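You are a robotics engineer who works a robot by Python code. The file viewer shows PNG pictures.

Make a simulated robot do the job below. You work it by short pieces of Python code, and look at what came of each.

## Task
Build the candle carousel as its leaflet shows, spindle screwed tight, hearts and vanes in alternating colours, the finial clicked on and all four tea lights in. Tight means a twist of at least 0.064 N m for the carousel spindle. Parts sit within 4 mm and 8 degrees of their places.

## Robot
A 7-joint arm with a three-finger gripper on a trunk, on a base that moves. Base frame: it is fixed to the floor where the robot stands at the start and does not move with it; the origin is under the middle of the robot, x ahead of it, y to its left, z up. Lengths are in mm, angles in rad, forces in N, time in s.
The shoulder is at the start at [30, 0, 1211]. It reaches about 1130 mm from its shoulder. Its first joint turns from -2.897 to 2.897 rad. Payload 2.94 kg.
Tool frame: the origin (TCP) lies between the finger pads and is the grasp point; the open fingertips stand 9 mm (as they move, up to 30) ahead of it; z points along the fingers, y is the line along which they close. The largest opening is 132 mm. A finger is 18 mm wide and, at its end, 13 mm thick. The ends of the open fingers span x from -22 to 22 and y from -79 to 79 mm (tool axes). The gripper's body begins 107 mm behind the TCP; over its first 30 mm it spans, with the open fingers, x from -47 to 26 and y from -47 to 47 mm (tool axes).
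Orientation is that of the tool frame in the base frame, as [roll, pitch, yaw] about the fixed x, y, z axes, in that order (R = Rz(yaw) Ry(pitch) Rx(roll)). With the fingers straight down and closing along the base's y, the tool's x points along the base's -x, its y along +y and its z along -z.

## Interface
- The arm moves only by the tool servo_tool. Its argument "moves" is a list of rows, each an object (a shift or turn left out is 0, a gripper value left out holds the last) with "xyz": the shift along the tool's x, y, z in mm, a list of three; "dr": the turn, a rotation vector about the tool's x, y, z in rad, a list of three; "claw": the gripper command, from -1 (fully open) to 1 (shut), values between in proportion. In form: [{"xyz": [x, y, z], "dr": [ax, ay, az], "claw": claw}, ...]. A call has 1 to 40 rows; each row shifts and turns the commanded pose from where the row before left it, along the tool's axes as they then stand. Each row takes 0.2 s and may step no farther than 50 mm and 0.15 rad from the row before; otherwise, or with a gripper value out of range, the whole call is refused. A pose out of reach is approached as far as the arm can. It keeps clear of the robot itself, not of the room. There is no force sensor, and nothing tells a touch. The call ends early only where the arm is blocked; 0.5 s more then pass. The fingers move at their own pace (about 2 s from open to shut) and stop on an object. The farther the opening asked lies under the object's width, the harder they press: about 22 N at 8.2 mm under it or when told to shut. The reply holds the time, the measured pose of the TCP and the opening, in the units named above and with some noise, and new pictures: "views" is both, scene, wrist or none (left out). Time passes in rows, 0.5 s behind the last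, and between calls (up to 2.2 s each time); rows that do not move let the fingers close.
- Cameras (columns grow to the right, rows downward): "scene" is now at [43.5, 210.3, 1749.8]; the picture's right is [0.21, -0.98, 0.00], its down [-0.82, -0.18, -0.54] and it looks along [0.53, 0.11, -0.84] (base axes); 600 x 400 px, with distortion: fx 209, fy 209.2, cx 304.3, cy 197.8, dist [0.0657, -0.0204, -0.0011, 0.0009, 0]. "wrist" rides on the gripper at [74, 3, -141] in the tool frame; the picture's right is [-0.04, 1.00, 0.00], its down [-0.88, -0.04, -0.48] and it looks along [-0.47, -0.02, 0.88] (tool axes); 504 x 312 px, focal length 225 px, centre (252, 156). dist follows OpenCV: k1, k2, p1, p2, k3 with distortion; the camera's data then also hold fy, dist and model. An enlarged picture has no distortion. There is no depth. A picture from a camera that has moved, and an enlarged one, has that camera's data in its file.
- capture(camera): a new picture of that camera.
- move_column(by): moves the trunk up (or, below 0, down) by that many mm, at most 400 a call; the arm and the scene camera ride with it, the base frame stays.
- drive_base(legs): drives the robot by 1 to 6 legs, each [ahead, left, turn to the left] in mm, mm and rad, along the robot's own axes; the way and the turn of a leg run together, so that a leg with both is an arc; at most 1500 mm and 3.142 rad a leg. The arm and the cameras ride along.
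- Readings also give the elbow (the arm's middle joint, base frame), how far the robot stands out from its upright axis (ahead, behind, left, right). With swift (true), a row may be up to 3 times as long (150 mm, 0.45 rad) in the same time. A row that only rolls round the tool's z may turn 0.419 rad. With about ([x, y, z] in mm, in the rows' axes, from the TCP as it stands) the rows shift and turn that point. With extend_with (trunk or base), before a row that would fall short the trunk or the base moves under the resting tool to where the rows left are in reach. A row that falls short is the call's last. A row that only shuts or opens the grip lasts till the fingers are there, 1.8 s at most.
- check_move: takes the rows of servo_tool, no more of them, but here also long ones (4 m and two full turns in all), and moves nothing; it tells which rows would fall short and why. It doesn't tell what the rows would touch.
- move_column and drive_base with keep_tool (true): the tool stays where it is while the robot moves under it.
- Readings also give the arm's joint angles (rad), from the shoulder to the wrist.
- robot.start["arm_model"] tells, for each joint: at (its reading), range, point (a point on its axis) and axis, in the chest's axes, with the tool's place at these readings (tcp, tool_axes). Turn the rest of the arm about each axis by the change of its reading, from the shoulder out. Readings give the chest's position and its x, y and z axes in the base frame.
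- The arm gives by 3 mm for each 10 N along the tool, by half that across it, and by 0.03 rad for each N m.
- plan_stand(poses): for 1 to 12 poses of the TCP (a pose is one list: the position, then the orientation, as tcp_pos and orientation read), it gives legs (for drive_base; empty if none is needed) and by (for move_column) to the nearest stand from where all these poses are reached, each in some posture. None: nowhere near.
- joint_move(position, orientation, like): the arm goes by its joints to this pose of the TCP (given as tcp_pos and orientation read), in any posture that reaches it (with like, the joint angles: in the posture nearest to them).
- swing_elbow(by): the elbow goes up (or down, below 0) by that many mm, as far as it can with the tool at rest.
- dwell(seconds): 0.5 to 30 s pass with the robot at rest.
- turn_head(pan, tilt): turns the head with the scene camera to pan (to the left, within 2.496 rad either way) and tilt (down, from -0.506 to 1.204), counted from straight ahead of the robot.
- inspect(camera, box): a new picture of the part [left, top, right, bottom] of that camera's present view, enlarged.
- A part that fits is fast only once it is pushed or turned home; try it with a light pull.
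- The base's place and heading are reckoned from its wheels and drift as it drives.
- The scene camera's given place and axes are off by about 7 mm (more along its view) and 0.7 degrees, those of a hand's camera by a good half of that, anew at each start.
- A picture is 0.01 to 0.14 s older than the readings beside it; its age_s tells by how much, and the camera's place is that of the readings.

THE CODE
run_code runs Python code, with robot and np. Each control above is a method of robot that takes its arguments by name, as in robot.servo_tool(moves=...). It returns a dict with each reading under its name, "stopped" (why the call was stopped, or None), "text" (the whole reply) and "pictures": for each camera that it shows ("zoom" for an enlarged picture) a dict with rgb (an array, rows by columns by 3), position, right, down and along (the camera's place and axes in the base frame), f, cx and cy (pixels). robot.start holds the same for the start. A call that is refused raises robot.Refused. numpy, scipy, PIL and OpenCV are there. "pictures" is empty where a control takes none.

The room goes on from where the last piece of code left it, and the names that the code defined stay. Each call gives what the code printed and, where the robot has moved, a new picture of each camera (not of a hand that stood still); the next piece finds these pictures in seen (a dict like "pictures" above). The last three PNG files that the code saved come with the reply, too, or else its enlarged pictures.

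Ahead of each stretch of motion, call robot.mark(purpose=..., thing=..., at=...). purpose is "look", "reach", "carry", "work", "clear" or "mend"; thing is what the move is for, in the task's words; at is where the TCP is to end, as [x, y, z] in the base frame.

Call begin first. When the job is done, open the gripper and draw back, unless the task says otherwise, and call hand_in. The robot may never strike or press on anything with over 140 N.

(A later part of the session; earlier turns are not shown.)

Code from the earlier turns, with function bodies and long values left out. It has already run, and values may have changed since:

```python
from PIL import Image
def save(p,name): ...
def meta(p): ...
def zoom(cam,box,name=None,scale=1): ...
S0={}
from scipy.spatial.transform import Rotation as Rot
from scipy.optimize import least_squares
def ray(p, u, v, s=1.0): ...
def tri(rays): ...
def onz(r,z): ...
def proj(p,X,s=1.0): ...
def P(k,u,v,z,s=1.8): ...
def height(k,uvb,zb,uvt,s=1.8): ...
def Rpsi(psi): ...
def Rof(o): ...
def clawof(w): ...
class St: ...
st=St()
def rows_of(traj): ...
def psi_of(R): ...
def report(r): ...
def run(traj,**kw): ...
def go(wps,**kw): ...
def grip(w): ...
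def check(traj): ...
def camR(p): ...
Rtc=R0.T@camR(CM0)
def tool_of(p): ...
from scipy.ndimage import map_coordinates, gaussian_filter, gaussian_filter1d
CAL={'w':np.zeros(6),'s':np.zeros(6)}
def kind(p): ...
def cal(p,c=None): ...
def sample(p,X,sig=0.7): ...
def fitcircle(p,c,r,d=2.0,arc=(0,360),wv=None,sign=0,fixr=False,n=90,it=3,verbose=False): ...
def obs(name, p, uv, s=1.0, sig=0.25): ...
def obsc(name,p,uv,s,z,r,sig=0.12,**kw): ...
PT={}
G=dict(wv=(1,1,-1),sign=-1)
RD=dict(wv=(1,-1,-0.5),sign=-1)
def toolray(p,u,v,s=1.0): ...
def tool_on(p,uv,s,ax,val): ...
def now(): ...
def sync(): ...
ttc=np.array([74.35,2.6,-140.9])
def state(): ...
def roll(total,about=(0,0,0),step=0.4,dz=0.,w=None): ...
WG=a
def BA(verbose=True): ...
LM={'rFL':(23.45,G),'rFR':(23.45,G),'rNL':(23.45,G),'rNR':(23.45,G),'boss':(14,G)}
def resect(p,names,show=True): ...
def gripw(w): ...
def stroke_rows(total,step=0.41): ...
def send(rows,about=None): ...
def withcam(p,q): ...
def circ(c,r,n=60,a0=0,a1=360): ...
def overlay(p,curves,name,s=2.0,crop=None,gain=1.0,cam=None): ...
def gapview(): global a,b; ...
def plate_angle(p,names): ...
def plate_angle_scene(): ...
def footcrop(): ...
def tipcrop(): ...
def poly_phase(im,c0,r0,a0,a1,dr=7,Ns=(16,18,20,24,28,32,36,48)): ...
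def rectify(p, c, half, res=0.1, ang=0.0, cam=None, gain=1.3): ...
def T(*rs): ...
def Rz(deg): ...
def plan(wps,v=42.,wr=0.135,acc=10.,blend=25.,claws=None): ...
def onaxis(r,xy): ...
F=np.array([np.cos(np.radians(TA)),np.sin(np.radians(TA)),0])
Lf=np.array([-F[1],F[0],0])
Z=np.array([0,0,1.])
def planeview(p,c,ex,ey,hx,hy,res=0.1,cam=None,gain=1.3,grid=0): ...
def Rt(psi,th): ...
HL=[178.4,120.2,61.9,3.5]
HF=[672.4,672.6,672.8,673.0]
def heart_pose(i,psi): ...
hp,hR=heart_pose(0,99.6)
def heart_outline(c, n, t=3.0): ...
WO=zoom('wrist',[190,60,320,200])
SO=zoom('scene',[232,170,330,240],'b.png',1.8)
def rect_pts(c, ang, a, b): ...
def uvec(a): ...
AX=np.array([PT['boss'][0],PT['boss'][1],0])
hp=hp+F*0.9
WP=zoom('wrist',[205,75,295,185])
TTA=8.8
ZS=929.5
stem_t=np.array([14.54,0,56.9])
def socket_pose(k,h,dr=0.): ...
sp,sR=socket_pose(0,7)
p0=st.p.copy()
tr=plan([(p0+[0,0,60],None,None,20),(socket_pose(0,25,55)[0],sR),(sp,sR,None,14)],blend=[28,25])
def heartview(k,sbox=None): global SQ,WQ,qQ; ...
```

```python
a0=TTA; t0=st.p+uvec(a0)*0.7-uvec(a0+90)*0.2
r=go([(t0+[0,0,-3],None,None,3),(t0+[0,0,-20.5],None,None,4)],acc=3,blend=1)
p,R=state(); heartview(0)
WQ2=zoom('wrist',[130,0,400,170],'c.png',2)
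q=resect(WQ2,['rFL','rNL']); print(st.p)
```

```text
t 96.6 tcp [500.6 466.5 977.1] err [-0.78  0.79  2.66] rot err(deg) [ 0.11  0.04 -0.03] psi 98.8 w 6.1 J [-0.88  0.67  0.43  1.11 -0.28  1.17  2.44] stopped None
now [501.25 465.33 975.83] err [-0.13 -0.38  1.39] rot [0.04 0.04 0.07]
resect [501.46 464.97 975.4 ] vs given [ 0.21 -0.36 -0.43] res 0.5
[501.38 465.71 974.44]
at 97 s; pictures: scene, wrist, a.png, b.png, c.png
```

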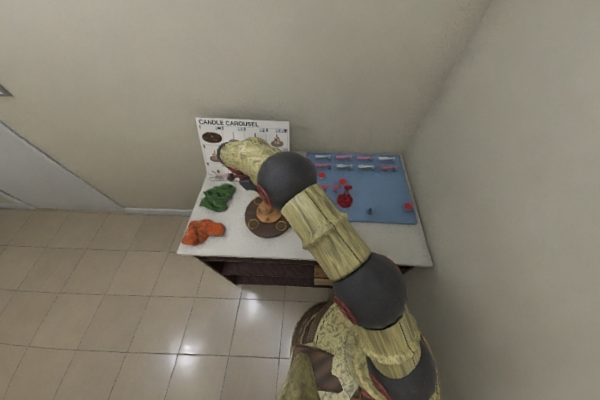

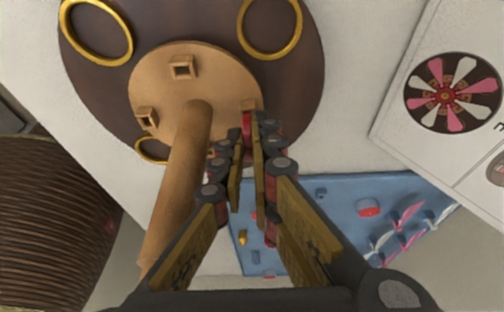

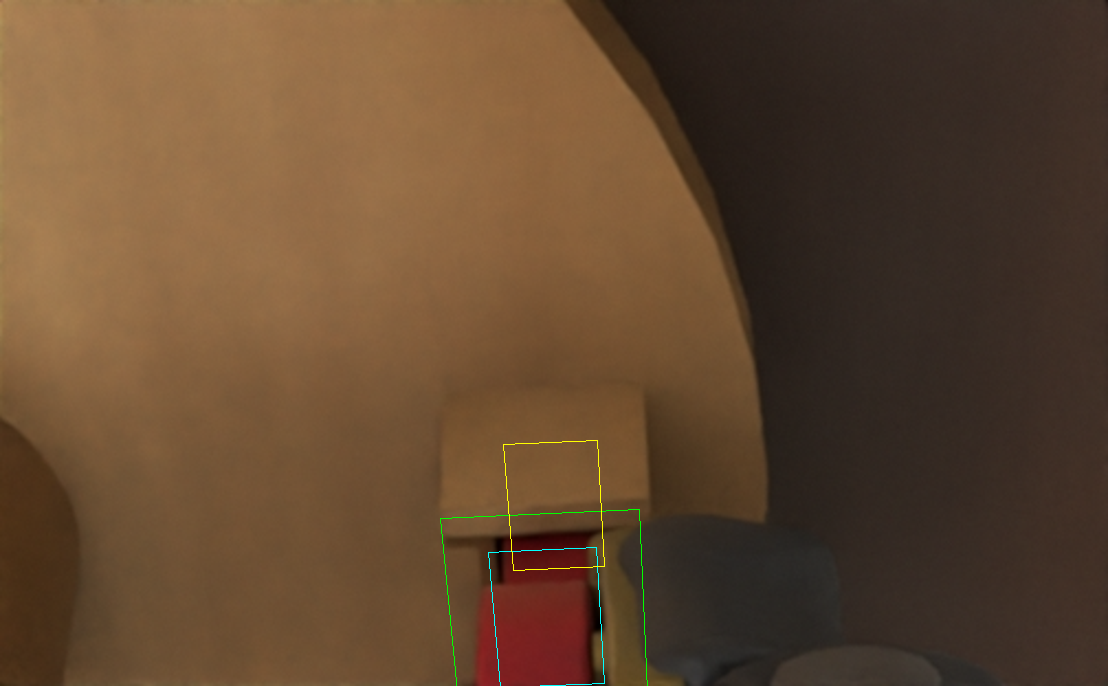

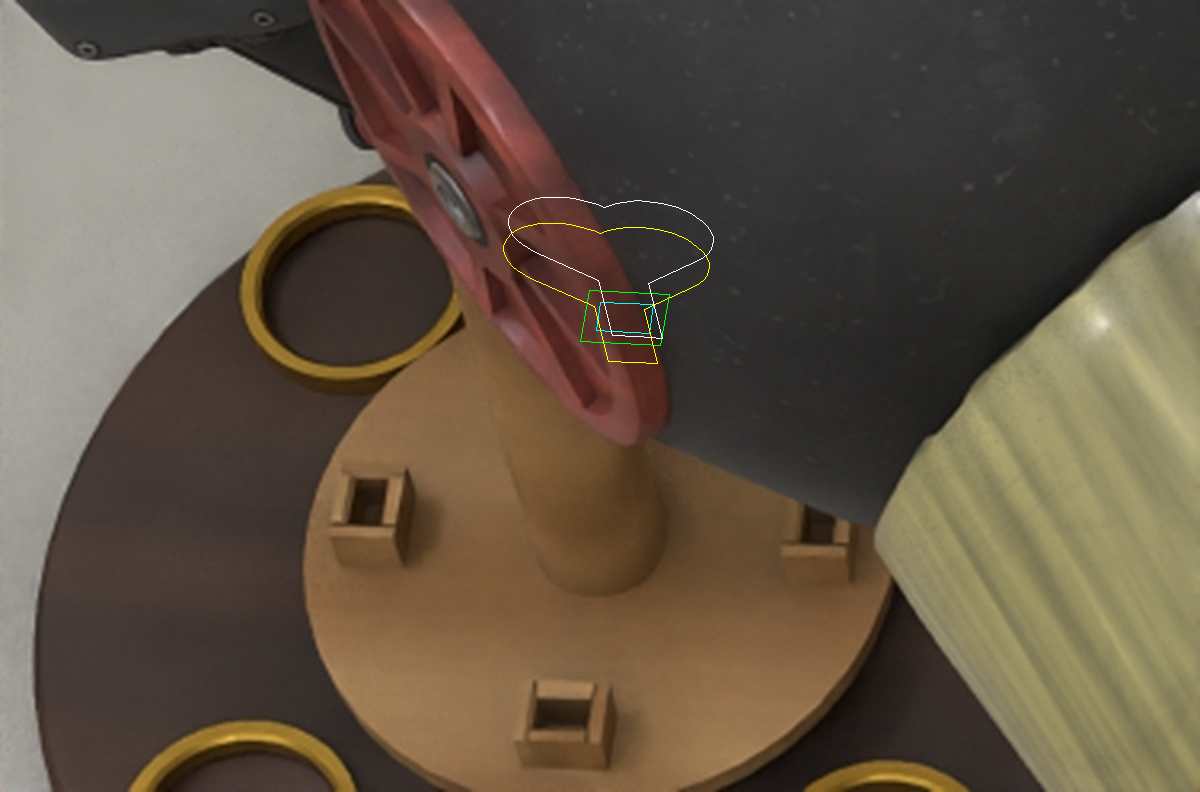

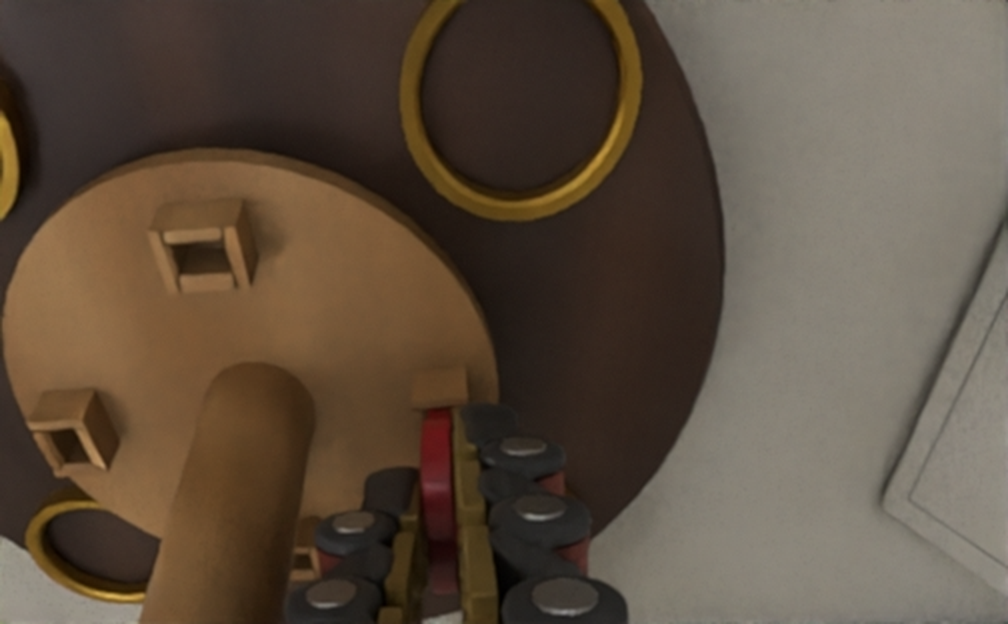

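```python
robot.mark(purpose='work',thing='red heart',at=(st.p+[0,0,-2]).tolist())
seat=st.p+[0,0,1.5]; A1=WQ2; S1=SQ
r=go([(seat+[0,0,-4],None,None,2)],acc=2)
A2=zoom('wrist',[130,0,400,170]); resect(A2,['rFL','rNL']); print(st.p)
r=go([(seat+[0,0,3],None,None,3)],acc=3)
A3=zoom('wrist',[130,0,400,170]); resect(A3,['rFL','rNL']); print(st.p)
heartview(0)
Image.fromarray(np.vstack([np.hstack([x['rgb'][150:396,120:500] for x in (S1,SQ)])])).resize((1520,492),Image.LANCZOS).save('b.png')
```

```text
t 97.3 tcp [501.  466.9 977. ] err [-0.38  1.19  5.06] rot err(deg) [-0.2   0.17  0.02] psi 98.9 w 6.1 J [-0.88  0.68  0.42  1.1  -0.28  1.18  2.44] stopped None
resect [502.67 464.27 972.06] vs given [ 1.63 -2.71 -4.9 ] res 2.7
[501.38 465.71 971.94]
t 98.4 tcp [500.8 466.6 979.8] err [-0.58  0.89  0.86] rot err(deg) [-0.01  0.09  0.  ] psi 98.8 w 6.1 J [-0.88  0.67  0.43  1.12 -0.28  1.17  2.44] stopped None
resect [501.47 464.73 977.28] vs given [ 0.71 -0.48 -1.93] res 1.1
[501.38 465.71 978.94]
at 98 s; pictures: scene, wrist, a.png, b.png
```

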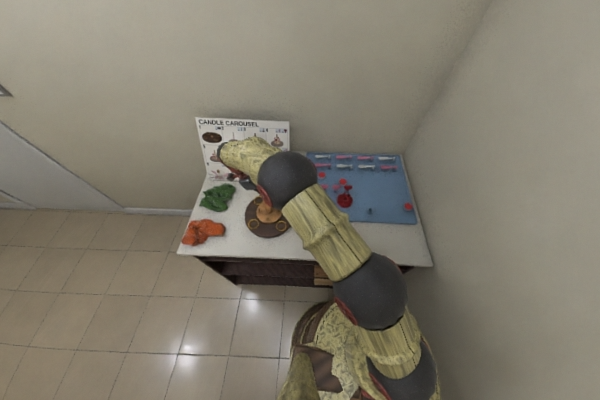

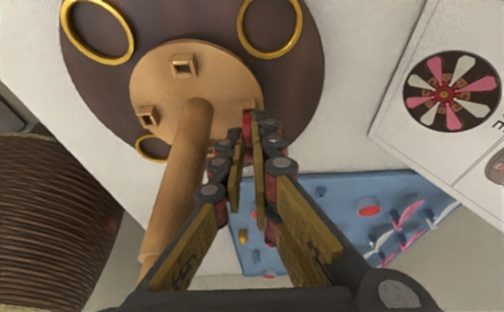

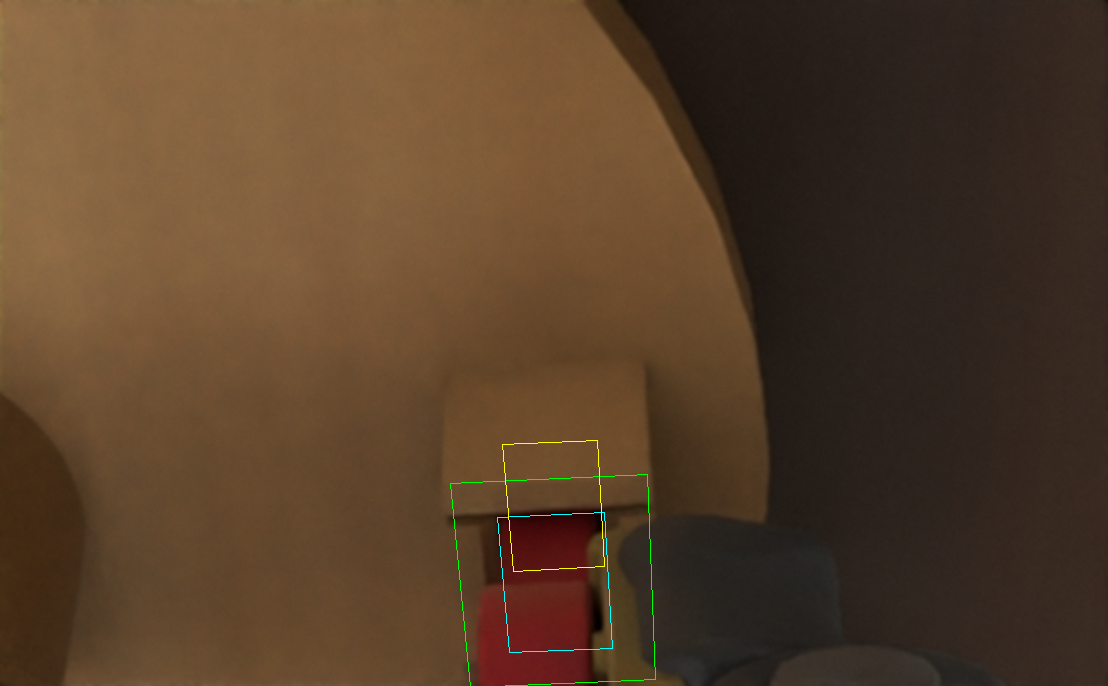

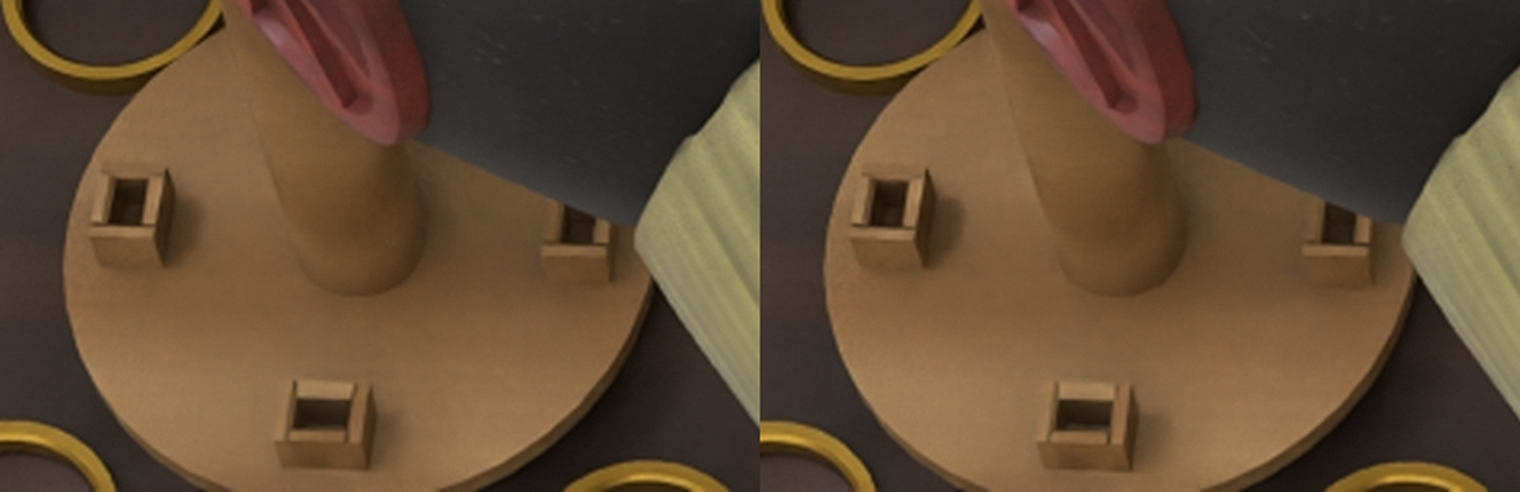

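```python
robot.mark(purpose='carry',thing='red heart',at=(seat+[0,0,-0.7]).tolist())
tr=plan([(seat+[0,0,-0.7],None,None,3)],acc=3); tr.append((tr[-1][0],tr[-1][1],18.)); r=run(tr)
HF=[673.3,673.5,673.7,673.9]
hp,hR=heart_pose(1,99.6)
p0=st.p.copy(); rad=uvec(TTA)
robot.mark(purpose='clear',thing='red heart',at=(p0+[0,0,36]+rad*55).tolist())
tr=plan([(p0+[0,0,34]+rad*2,None,None,14),(p0+[0,0,42]+rad*60,None,26,25),(hp+[0,0,62],hR),(hp+[0,0,32],hR,None,14)],blend=[10,28,25])
print(len(tr)); check(tr)
robot.mark(purpose='reach',thing='pink heart',at=hp.tolist())
r=run(tr); p,R=state()
def pickview(i):
    global WO
    WO=zoom('wrist',[205,70,295,150]); P_,R_=tool_of(WO)
    c=F*HF[i]+Lf*HL[i]+Z*886; c=P_+R_@(st.R.T@(c-st.p))
    overlay(WO,heart_outline(c,F),'a.png',s=2.2)
pickview(1)
SO=zoom('scene',[240,180,300,230],'b.png',1.8)
```

```text
t 99.8 tcp [501.8 467.2 974.8] err [ 0.42  1.49 -0.44] rot err(deg) [ 0.06  0.04 -0.03] psi 98.8 w 17.9 J [-0.88  0.68  0.43  1.11 -0.28  1.17  2.44] stopped None
19
every row is in reach
t 104.0 tcp [643.7 236.1 976. ] err [-0.15  1.78 -0.47] rot err(deg) [ 0.24  0.01 -0.01] psi 99.6 w 26.1 J [-0.5   0.56  0.49  1.23 -0.39  1.    2.14] stopped None
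now [642.92 234.66 976.5 ] err [-0.94  0.34  0.03] rot [ 0.07 -0.03 -0.08]
at 104 s; pictures: scene, wrist, a.png, b.png
```

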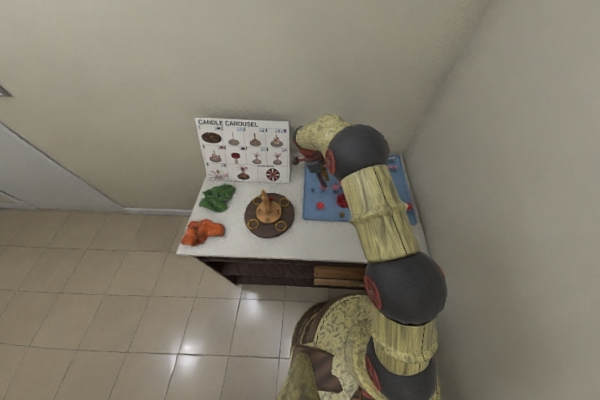

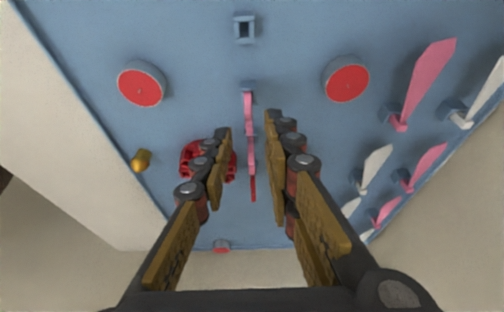

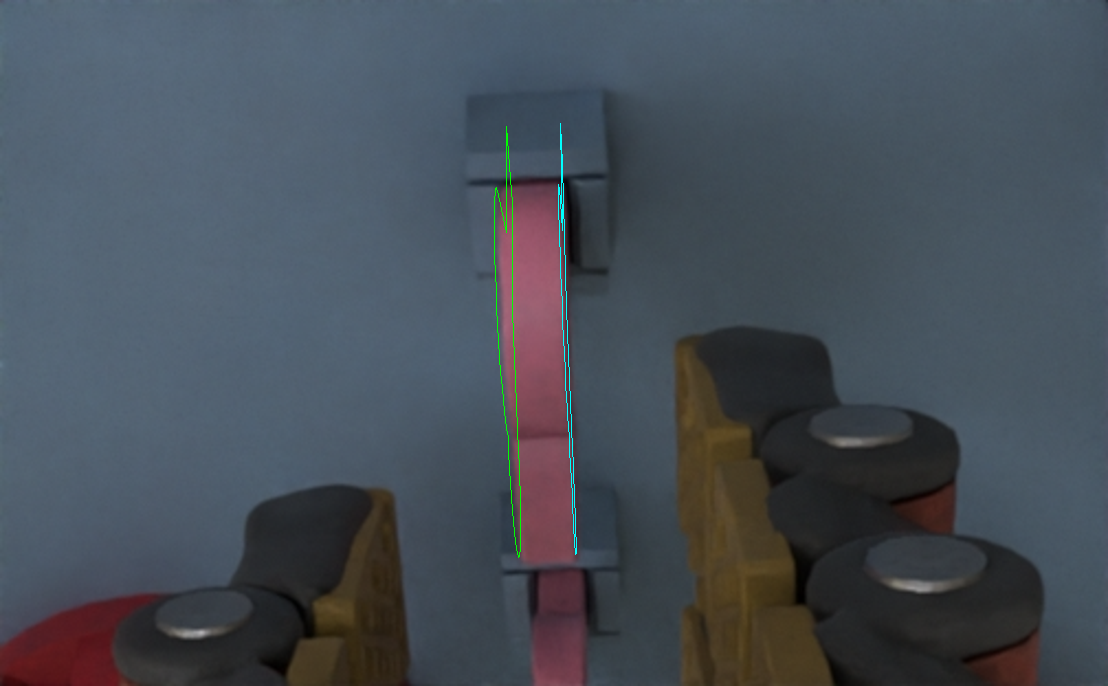

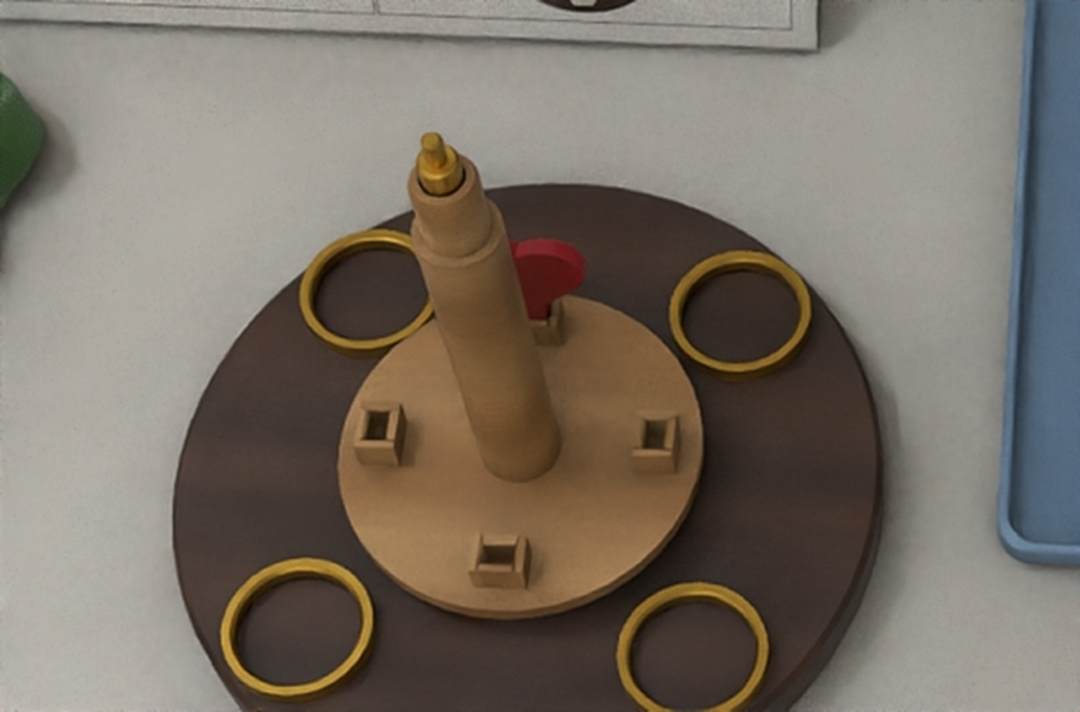

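```python
def tt_angle(p,uvs,s):
    out=[]
    for uv in uvs:
        d=onz(ray(cal(p),*uv,s),929.5)-AX; out.append((round(np.hypot(*d[:2]),2),round(np.degrees(np.arctan2(d[1],d[0]))%90,2)))
    return out
print(tt_angle(SO,[(377,424),(498,552),(657,432)],1.8))
TTA=9.5
hp=hp+F*0.2
tr=plan([(hp,hR,None,12)],acc=6); tr.append((hp,hR,0.)); r=run(tr)
stem_t=np.array([14.9,0,57.3])
def ring_pose(az,rad,h):
    R=Rt(az+90,20); return AX+rad*uvec(az)+Z*(ZS+h)-R@stem_t,R
sp,sR=socket_pose(1,7)
robot.mark(purpose='carry',thing='pink heart',at=socket_pose(1,-11.5)[0].tolist())
p0=st.p.copy()
tr=plan([(p0+[0,0,62],None,None,20),ring_pose(10,112,25),ring_pose(55,112,25),ring_pose(TTA+90,98,22),(sp,sR,None,14)],blend=[28,45,45,25])
print(len(tr)); check(tr); r=run(tr); p,R=state()
heartview(1)
```

```text
[(np.float64(44.07), np.float64(9.03)), (np.float64(42.92), np.float64(9.97)), (np.float64(44.89), np.float64(11.17))]
t 106.4 tcp [643.4 234.9 944.4] err [-0.65  0.55 -0.07] rot err(deg) [0.05 0.09 0.01] psi 99.6 w 5.8 J [-0.5   0.6   0.51  1.22 -0.41  0.96  2.16] stopped None
30
every row is in reach
t 112.9 tcp [445.3 497.7 994.5] err [ 0.02  1.89 -0.94] rot err(deg) [-0.06 -0.18 -0.33] psi 189.2 w 5.8 J [-0.98  0.3   0.59  1.51 -0.51  0.54  1.24] stopped None
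now [444.62 495.57 995.59] err [-0.66 -0.24  0.15] rot [-0.07 -0.19 -0.35]
at 113 s; pictures: scene, wrist, a.png, b.png
```

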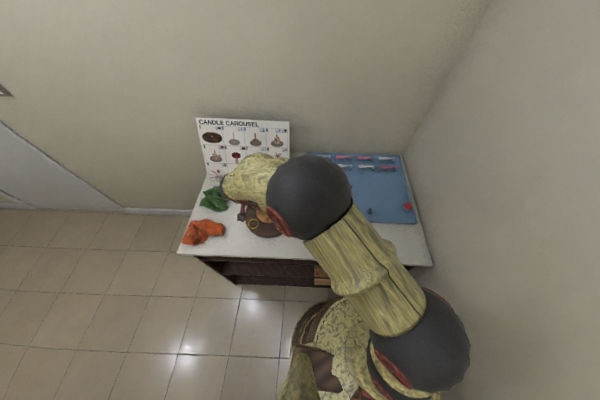

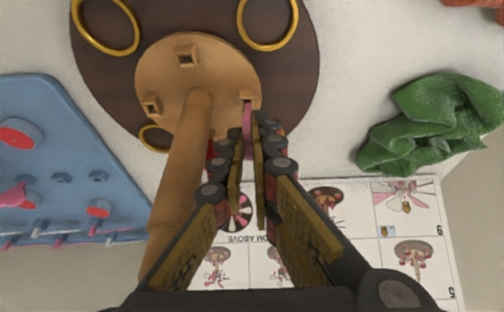

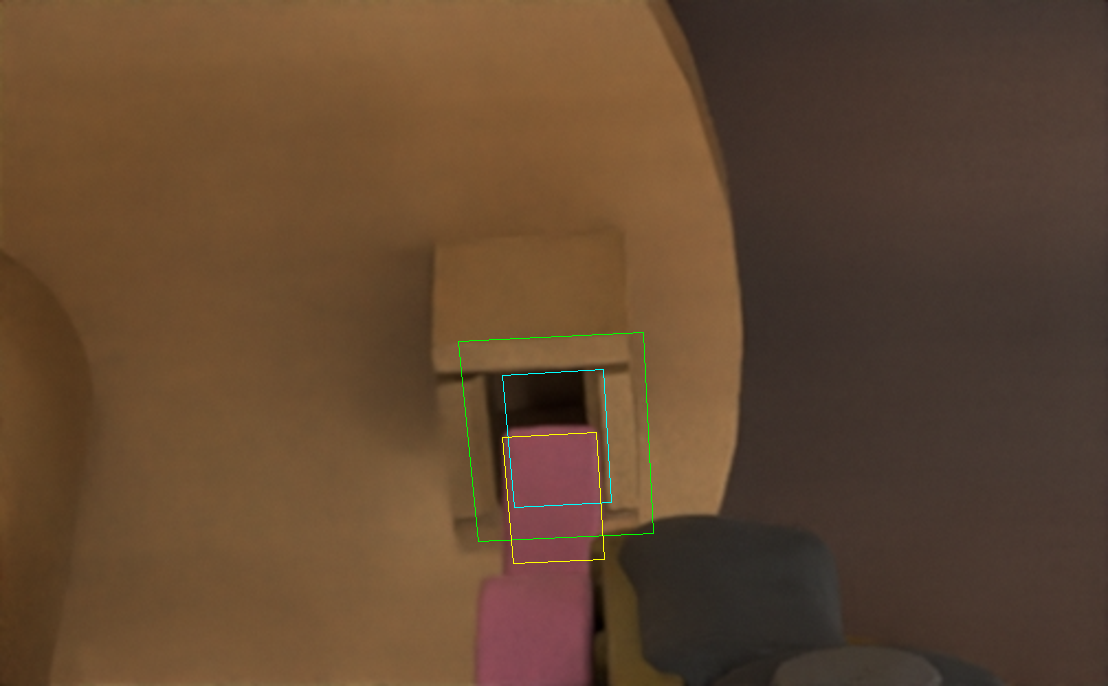

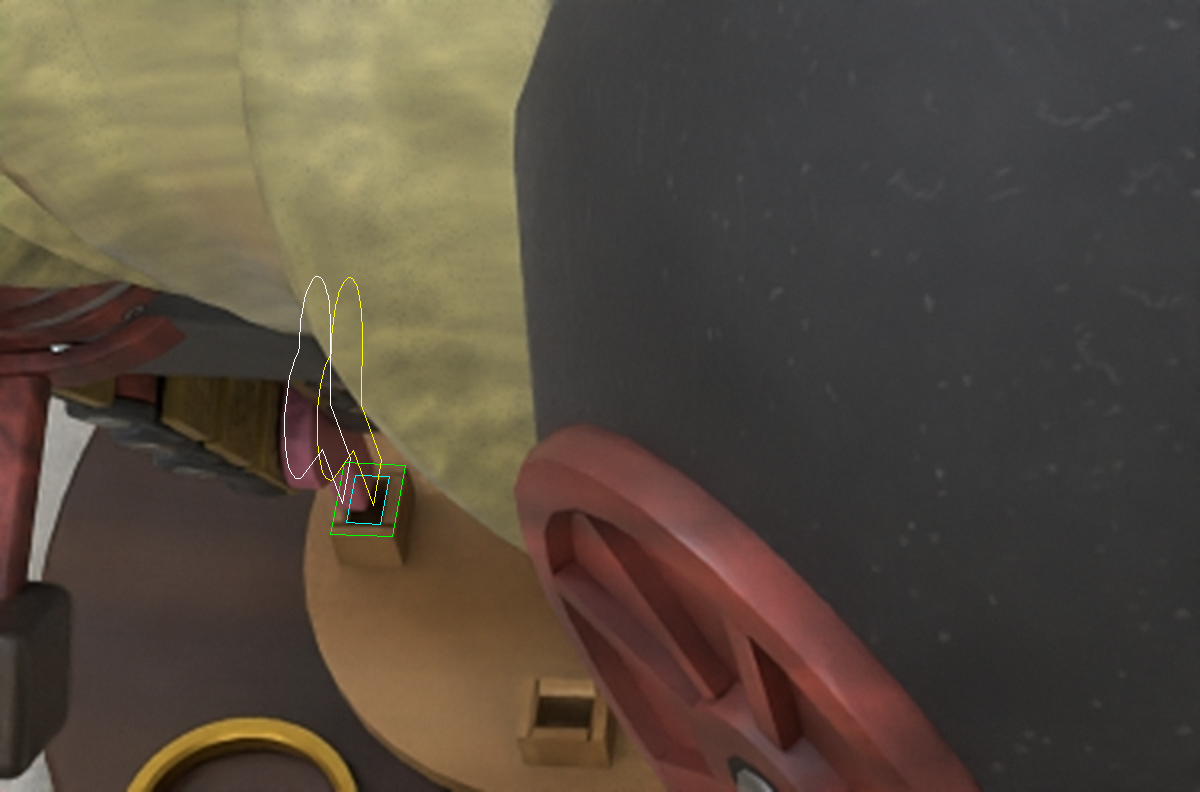

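```python
def edge_resect(p,circles,pri=(1.0,0.8),d=2.5,show=True,x0=None):
    """circles: (centre,r,kw). Fits the camera's pose to circle edges seen in picture p."""
    base=CAL[kind(p)]; x=np.zeros(6) if x0 is None else x0.copy()
    ims=[gaussian_filter(np.asarray(p['rgb']).astype(float)[...,k],0.7) for k in range(3)]; H,W=ims[0].shape
    for it in range(4):
        q=cal(p,base+x); E=[]; dd=d if it<2 else 1.0
        for c,r,kw in circles:
            a=np.radians(np.linspace(*kw.get('arc',(0,360)),120,endpoint=False)); D=np.stack([np.cos(a),np.sin(a),0*a],1); t=np.linspace(-dd,dd,41)
            uv=proj(q,c+D[:,None,:]*(r+t)[None,:,None]); ins=((uv[...,0]>3)&(uv[...,0]<W-4)&(uv[...,1]>3)&(uv[...,1]<H-4)).all(1)
            S=np.stack([map_coordinates(im,[uv[...,1],uv[...,0]],order=1) for im in ims],-1); Gd=np.gradient(gaussian_filter1d(S,1.,axis=1),axis=1)
            g=(Gd@np.array(kw['wv'],float))*kw['sign']; i=g.argmax(1); mx=g.max(1)
            if ins.sum()<5: continue
            ok=ins&(i>1)&(i<39)&(mx>0.3*np.percentile(mx[ins],80))
            for j in np.where(ok)[0]:
                y0,y1,y2=g[j,i[j]-1:i[j]+2]; o=np.clip(0.5*(y0-y2)/(y0-2*y1+y2-1e-9),-1,1)
                E.append((proj(q,c+D[j]*(r+t[i[j]]+o*(t[1]-t[0]))),c,r))
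        U=np.array([e[0] for e in E]);C=np.array([e[1] for e in E]);Rr=np.array([e[2] for e in E])
        def f(x):
            q=cal(p,base+x); Dd=q['along']+np.outer((U[:,0]-q['cx'])/q['f'],q['right'])+np.outer((U[:,1]-q['cy'])/q['f'],q['down'])
            X=q['position']+Dd*((C[:,2]-q['position'][2])/Dd[:,2])[:,None]
            e=(np.linalg.norm((X-C)[:,:2],axis=1)-Rr)/0.15
            return np.r_[np.sign(e)*np.sqrt(np.log1p(e*e))*0.4,x[:3]/pri[0],x[3:]/pri[1]]
        s=least_squares(f,x); x=s.x
    q=cal(p,base+x)
    if show and kind(p)=='w':
        P_,R_=tool_true(q); print('edge resect: tool',P_,'minus cmd',P_-st.p,'rot',np.degrees(Rot.from_matrix(R_@st.R.T).as_rotvec()),'n',len(E),'x',x)
    return q
def tool_true(q):
    # tool pose from a calibrated camera pose
    c=CAL['w']; Rc=camR(q)@Rot.from_rotvec(c[:3]*1e-3).as_matrix().T; pos=q['position']-Rc@c[3:6]
    R=Rc@Rtc.T; U,_,Vt=np.linalg.svd(R); R=U@Vt; return pos-R@ttc,R
RINGS=lambda:[(PT[k],23.45,G) for k in ['rFL','rFR','rNL','rNR']]
print('plate',[fitcircle(WG,[458.05,453.35,z],112,d=3,arc=(60,330)) for z in (899,901)],fitcircle(S0['base'],[458.05,453.35,901],112,d=3,arc=(-60,100)))
WQ2=zoom('wrist',[60,0,330,170],'c.png',2)
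q=edge_resect(WQ2,RINGS())
qq=withcam(WQ,q); a=TTA+90; S=AX+44*uvec(a)+Z*ZS; tg=uvec(a+90)
print('px per mm tang',proj(qq,S+tg,2.2)-proj(qq,S,2.2),'up',proj(qq,S+Z,2.2)-proj(qq,S,2.2))
for nm,uv,z in [('mouth',(536,370),ZS),('foot',(530,237),918),('far lip',(545,516),ZS)]:
    X=onz(ray(qq,*uv,2.2),z)-S; print(nm,X@uvec(a),X@tg)
P_,R_=tool_true(q); zb=(P_+R_@stem_t)[2]; X=onz(ray(qq,550,427,2.2),zb)-S; print('stem edge',X@uvec(a),X@tg,X[2])
print('disc',fitcircle(WQ2,AX+Z*918,57.9,d=3,arc=(100,260)))
```

```text
plate [(array([458.42, 453.22, 899.  ]), np.float64(114.33522398038853), np.float64(0.07802951826379001)), (array([457.97, 453.08, 901.  ]), np.float64(113.59539817221203), np.float64(0.07754016369186445))] (array([456.76, 452.47, 901.  ]), np.float64(114.55722884304778), np.float64(0.08114925180500876))
edge resect: tool [444.99 496.87 994.84] minus cmd [-0.29  1.06 -0.6 ] rot [-0.04 -0.2  -0.35] n 252 x [-0.23  0.45  0.39  1.17 -0.26  0.9 ]
px per mm tang [ -1.01 -12.62] up [0.02 9.05]
mouth 0.18092472394980735 5.471358758155713
foot -0.037982644328643254 8.052240479735708
far lip 0.0068383212061552245 -6.1527608039426624
stem edge 1.0730026889495208 5.554050635790155 6.418287555768984
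disc (array([454.44, 452.66, 918.  ]), np.float64(56.48164436997032), np.float64(0.13646680724070492))
at 113 s; pictures: c.png
```

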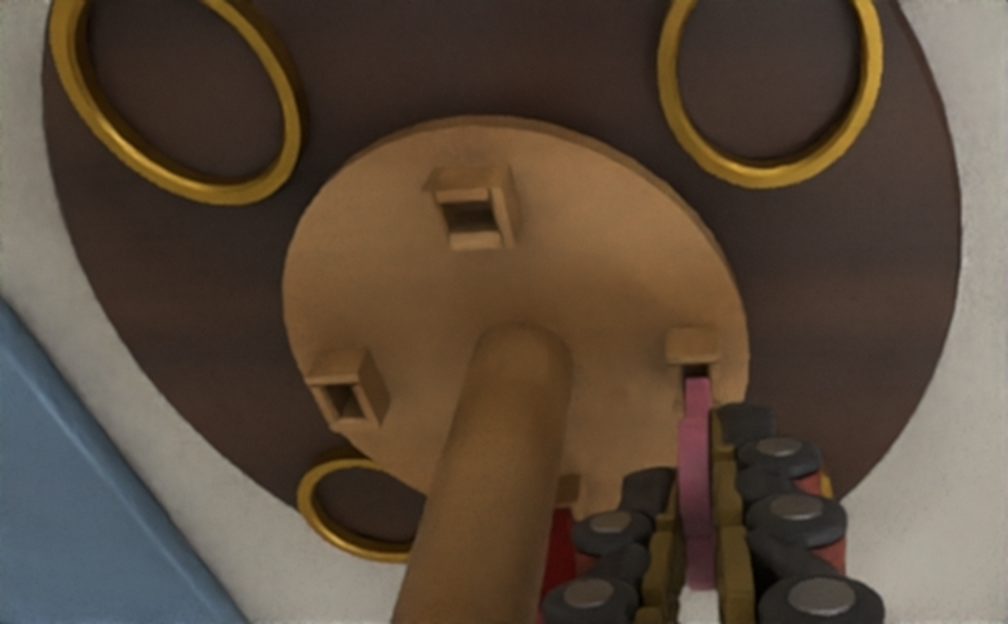

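```python
def heart_insert(k,dr,dt,h):
    a=TTA+90*k; t0=st.p+uvec(a)*dr+uvec(a+90)*dt
    r=go([(t0+[0,0,-(h-4)],None,None,3),(t0+[0,0,-(h+11.5+1.5)],None,None,4)],acc=3,blend=1)
    heartview(k); w=zoom('wrist',[60,0,330,170]); return edge_resect(w,RINGS())
q=heart_insert(1,-1.0,-0.8,6.4)
```

```text
t 114.4 tcp [446.7 498.2 977.7] err [0.46 3.24 1.66] rot err(deg) [-0.16 -0.2  -0.37] psi 189.2 w 5.8 J [-0.98  0.33  0.61  1.5  -0.53  0.52  1.26] stopped None
edge resect: tool [446.81 496.89 977.25] minus cmd [0.58 1.93 1.21] rot [-0.07 -0.11 -0.31] n 239 x [ 0.29 -0.2  -0.13 -1.32 -0.68  0.85]
at 114 s; pictures: scene, wrist, a.png, b.png
```

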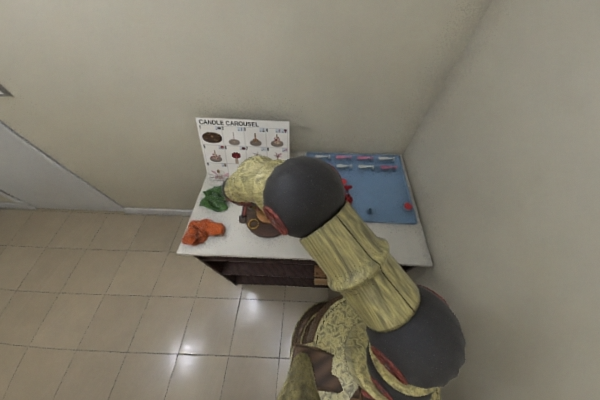

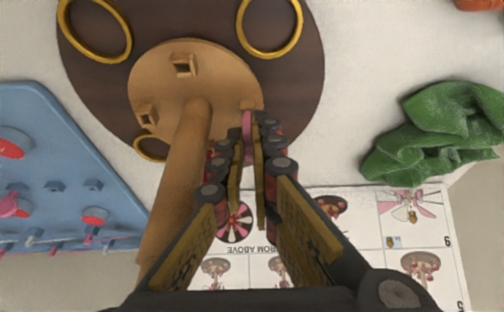

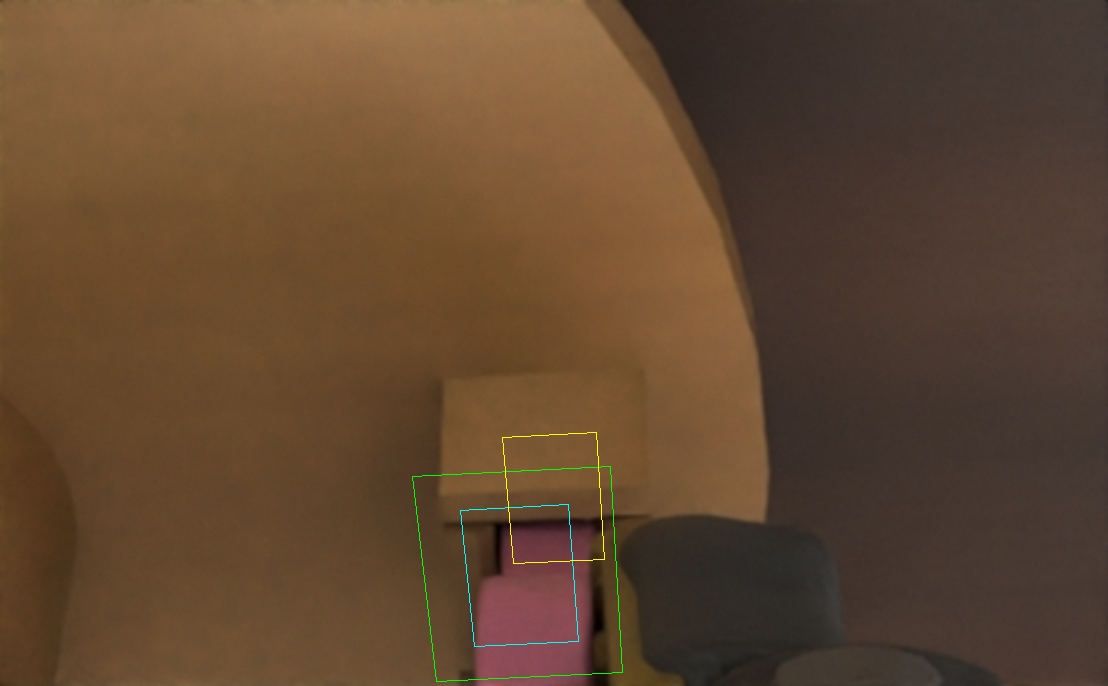

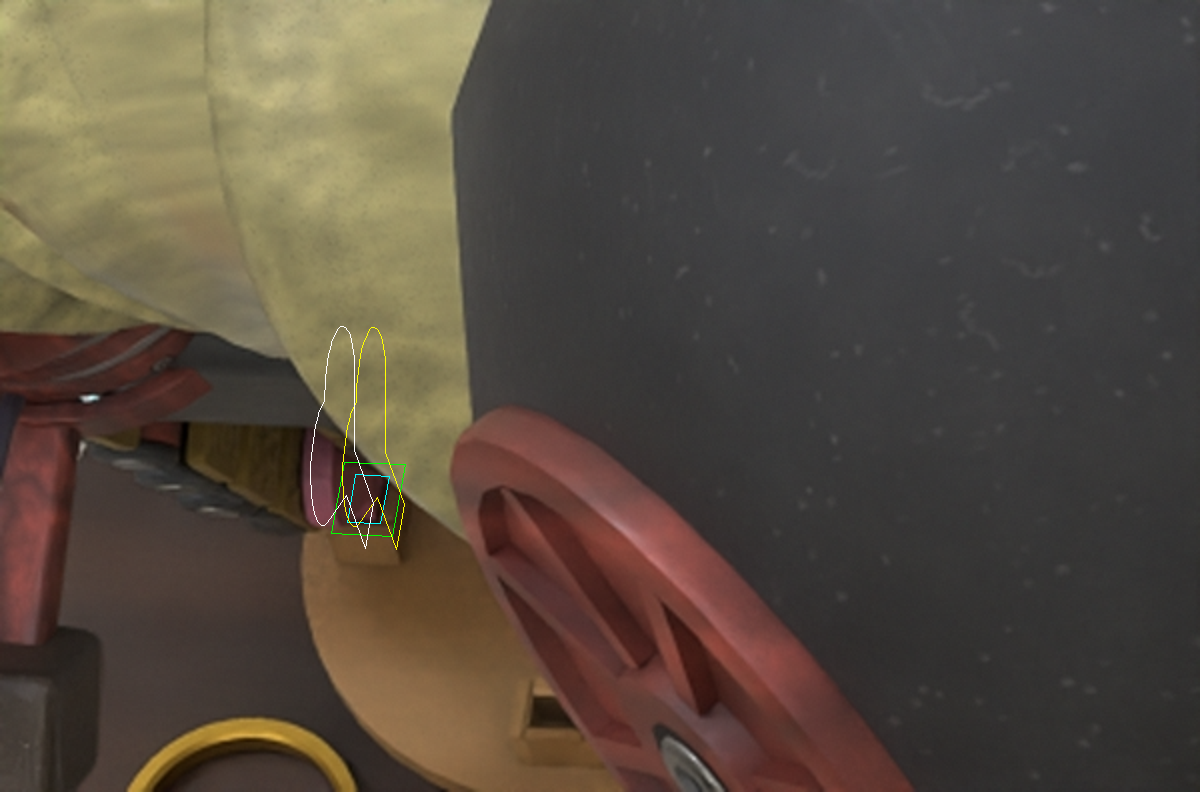

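```python
robot.mark(purpose='clear',thing='pink heart',at=(st.p+[0,0,36]).tolist())
gripw(18)
hp,hR=heart_pose(3,279.6)
p0=st.p.copy(); rad=uvec(TTA+90)
def ring2(az,r_,h,psi): return ring_pose(az,r_,h)[0],Rt(psi,20)
tr=plan([(p0+[0,0,36]+rad*2,None,None,14),(p0+[0,0,44]+rad*58,None,26,25),ring2(150,118,32,235),ring2(205,118,32,275),ring2(255,135,30,279.6),(hp+[0,0,66],hR),(hp+[0,0,32],hR,None,14)],blend=[10,28,50,50,60,25])
print(len(tr)); check(tr)
robot.mark(purpose='reach',thing='red heart',at=hp.tolist())
r=run(tr); p,R=state()
pickview(3)
SO=zoom('scene',[240,180,300,230],'b.png',1.8)
```

```text
t 115.5 tcp [445.7 496.9 975.4] err [-0.54  1.94 -0.64] rot err(deg) [-0.02 -0.06  0.26] psi 189.8 w 18.0 J [-0.98  0.33  0.62  1.5  -0.54  0.51  1.26] stopped None
34
every row is in reach
t 122.7 tcp [664.9 108.6 975.6] err [-0.35  0.81 -0.87] rot err(deg) [ 0.12  0.27 -0.01] psi 279.5 w 26.1 J [-0.03  0.44  0.65  1.23  0.44  0.93 -2.  ] stopped None
now [665.31 109.56 976.17] err [ 0.06  1.78 -0.31] rot [ 0.12  0.34 -0.03]
at 123 s; pictures: scene, wrist, a.png, b.png
```

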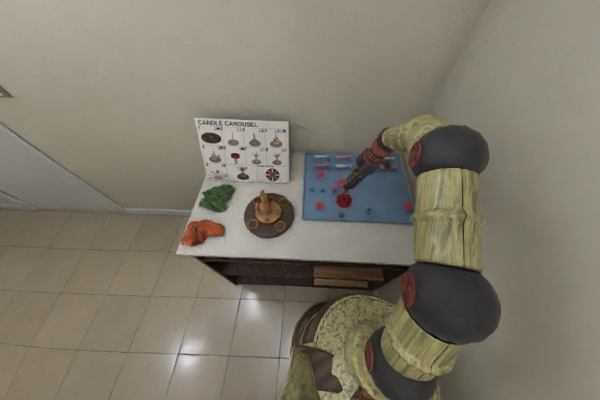

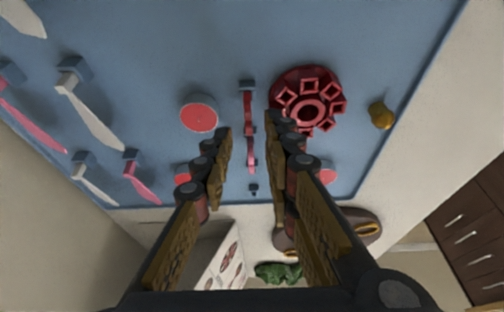

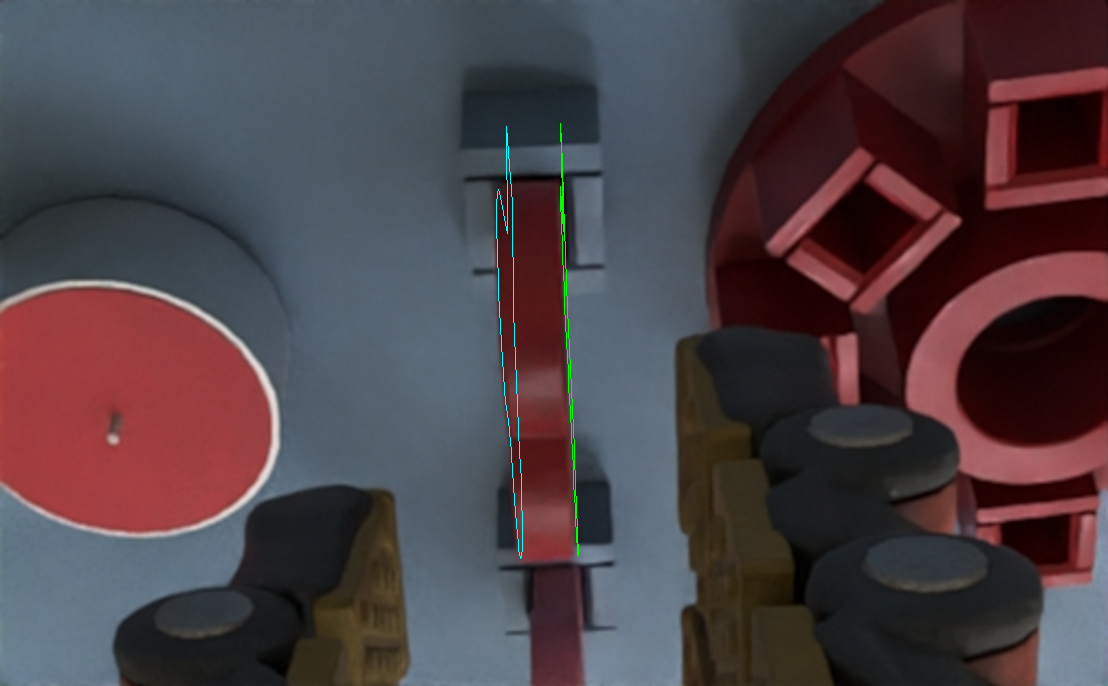

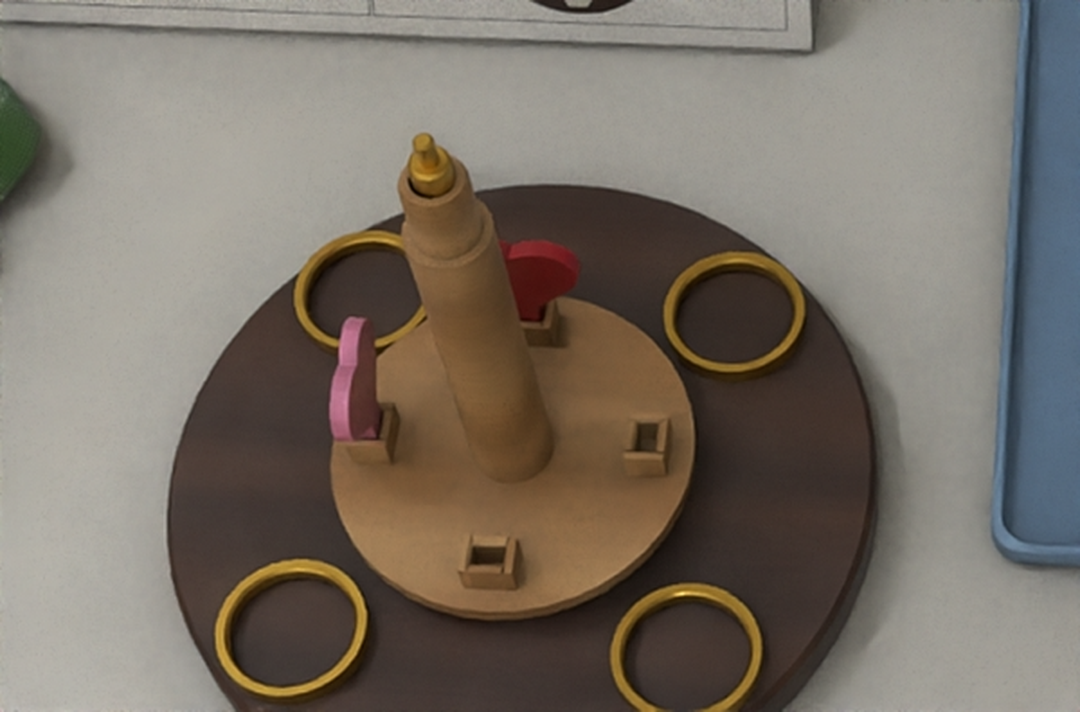

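```python
WR={'hub':zoom('wrist',[255,58,360,145]),'v':zoom('wrist',[0,0,170,210]),'v1':zoom('wrist',[40,48,135,160]),'fin':zoom('wrist',[350,90,415,140]),'wide':zoom('wrist',[150,50,420,200])}
print(tt_angle(SO,[(488,552),(648,436)],1.8))
TTA=8.7
tr=plan([(hp,hR,None,12)],acc=6); tr.append((hp,hR,0.)); r=run(tr)
WR['hub2']=zoom('wrist',[255,70,375,170]); WR['v2']=zoom('wrist',[0,30,170,230])
sp,sR=socket_pose(2,7)
robot.mark(purpose='carry',thing='red heart',at=socket_pose(2,-11.5)[0].tolist())
p0=st.p.copy()
tr=plan([(p0+[0,0,68],None,None,20),ring2(245,130,25,279),ring2(TTA+180,98,22,TTA+270),(sp,sR,None,14)],blend=[28,60,25])
print(len(tr)); check(tr); r=run(tr)
def hover(k):
    global qQ
    heartview(k); w=zoom('wrist',[60,0,330,170]); q=edge_resect(w,RINGS()); qQ=withcam(WQ,q)
    a=TTA+90*k; S=AX+44*uvec(a)+Z*ZS; P_,R_=tool_true(q); c=P_+R_@stem_t
    print('stem centre vs socket: radial %.2f tang %.2f h %.2f'%((c-S)@uvec(a),(c-S)@uvec(a+90),(c-S)[2]))
    overlay(WQ,[rect_pts(S,a,12.5,16.5),rect_pts(S-Z*11.5,a,12.5,16.5)[[3,0]],rect_pts(S,a,6.6,11.4),rect_pts(c,a,6,9)],'a.png',s=2.2,cam=q,gain=1.3)
hover(2)
```

```text
[(np.float64(42.68), np.float64(8.33)), (np.float64(44.1), np.float64(9.65))]
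t 124.9 tcp [663.8 108.6 943.8] err [-1.45  0.81 -0.67] rot err(deg) [ 0.01  0.25 -0.01] psi 279.5 w 5.9 J [-0.03  0.48  0.67  1.21  0.46  0.89 -2.02] stopped None
23
every row is in reach
t 129.8 tcp [415.1 444.1 995.4] err [-0.32  2.95 -0.04] rot err(deg) [-0.2   0.16  0.01] psi 278.6 w 5.9 J [-0.72  0.14  0.74  1.56  0.56  0.57 -1.46] stopped None
edge resect: tool [414.58 443.72 995.02] minus cmd [-0.84  2.57 -0.42] rot [-0.07  0.22 -0.15] n 258 x [0.47 0.09 0.65 0.03 0.1  0.89]
stem centre vs socket: radial 0.66 tang -2.63 h 6.58
at 130 s; pictures: scene, wrist, b.png, a.png
```

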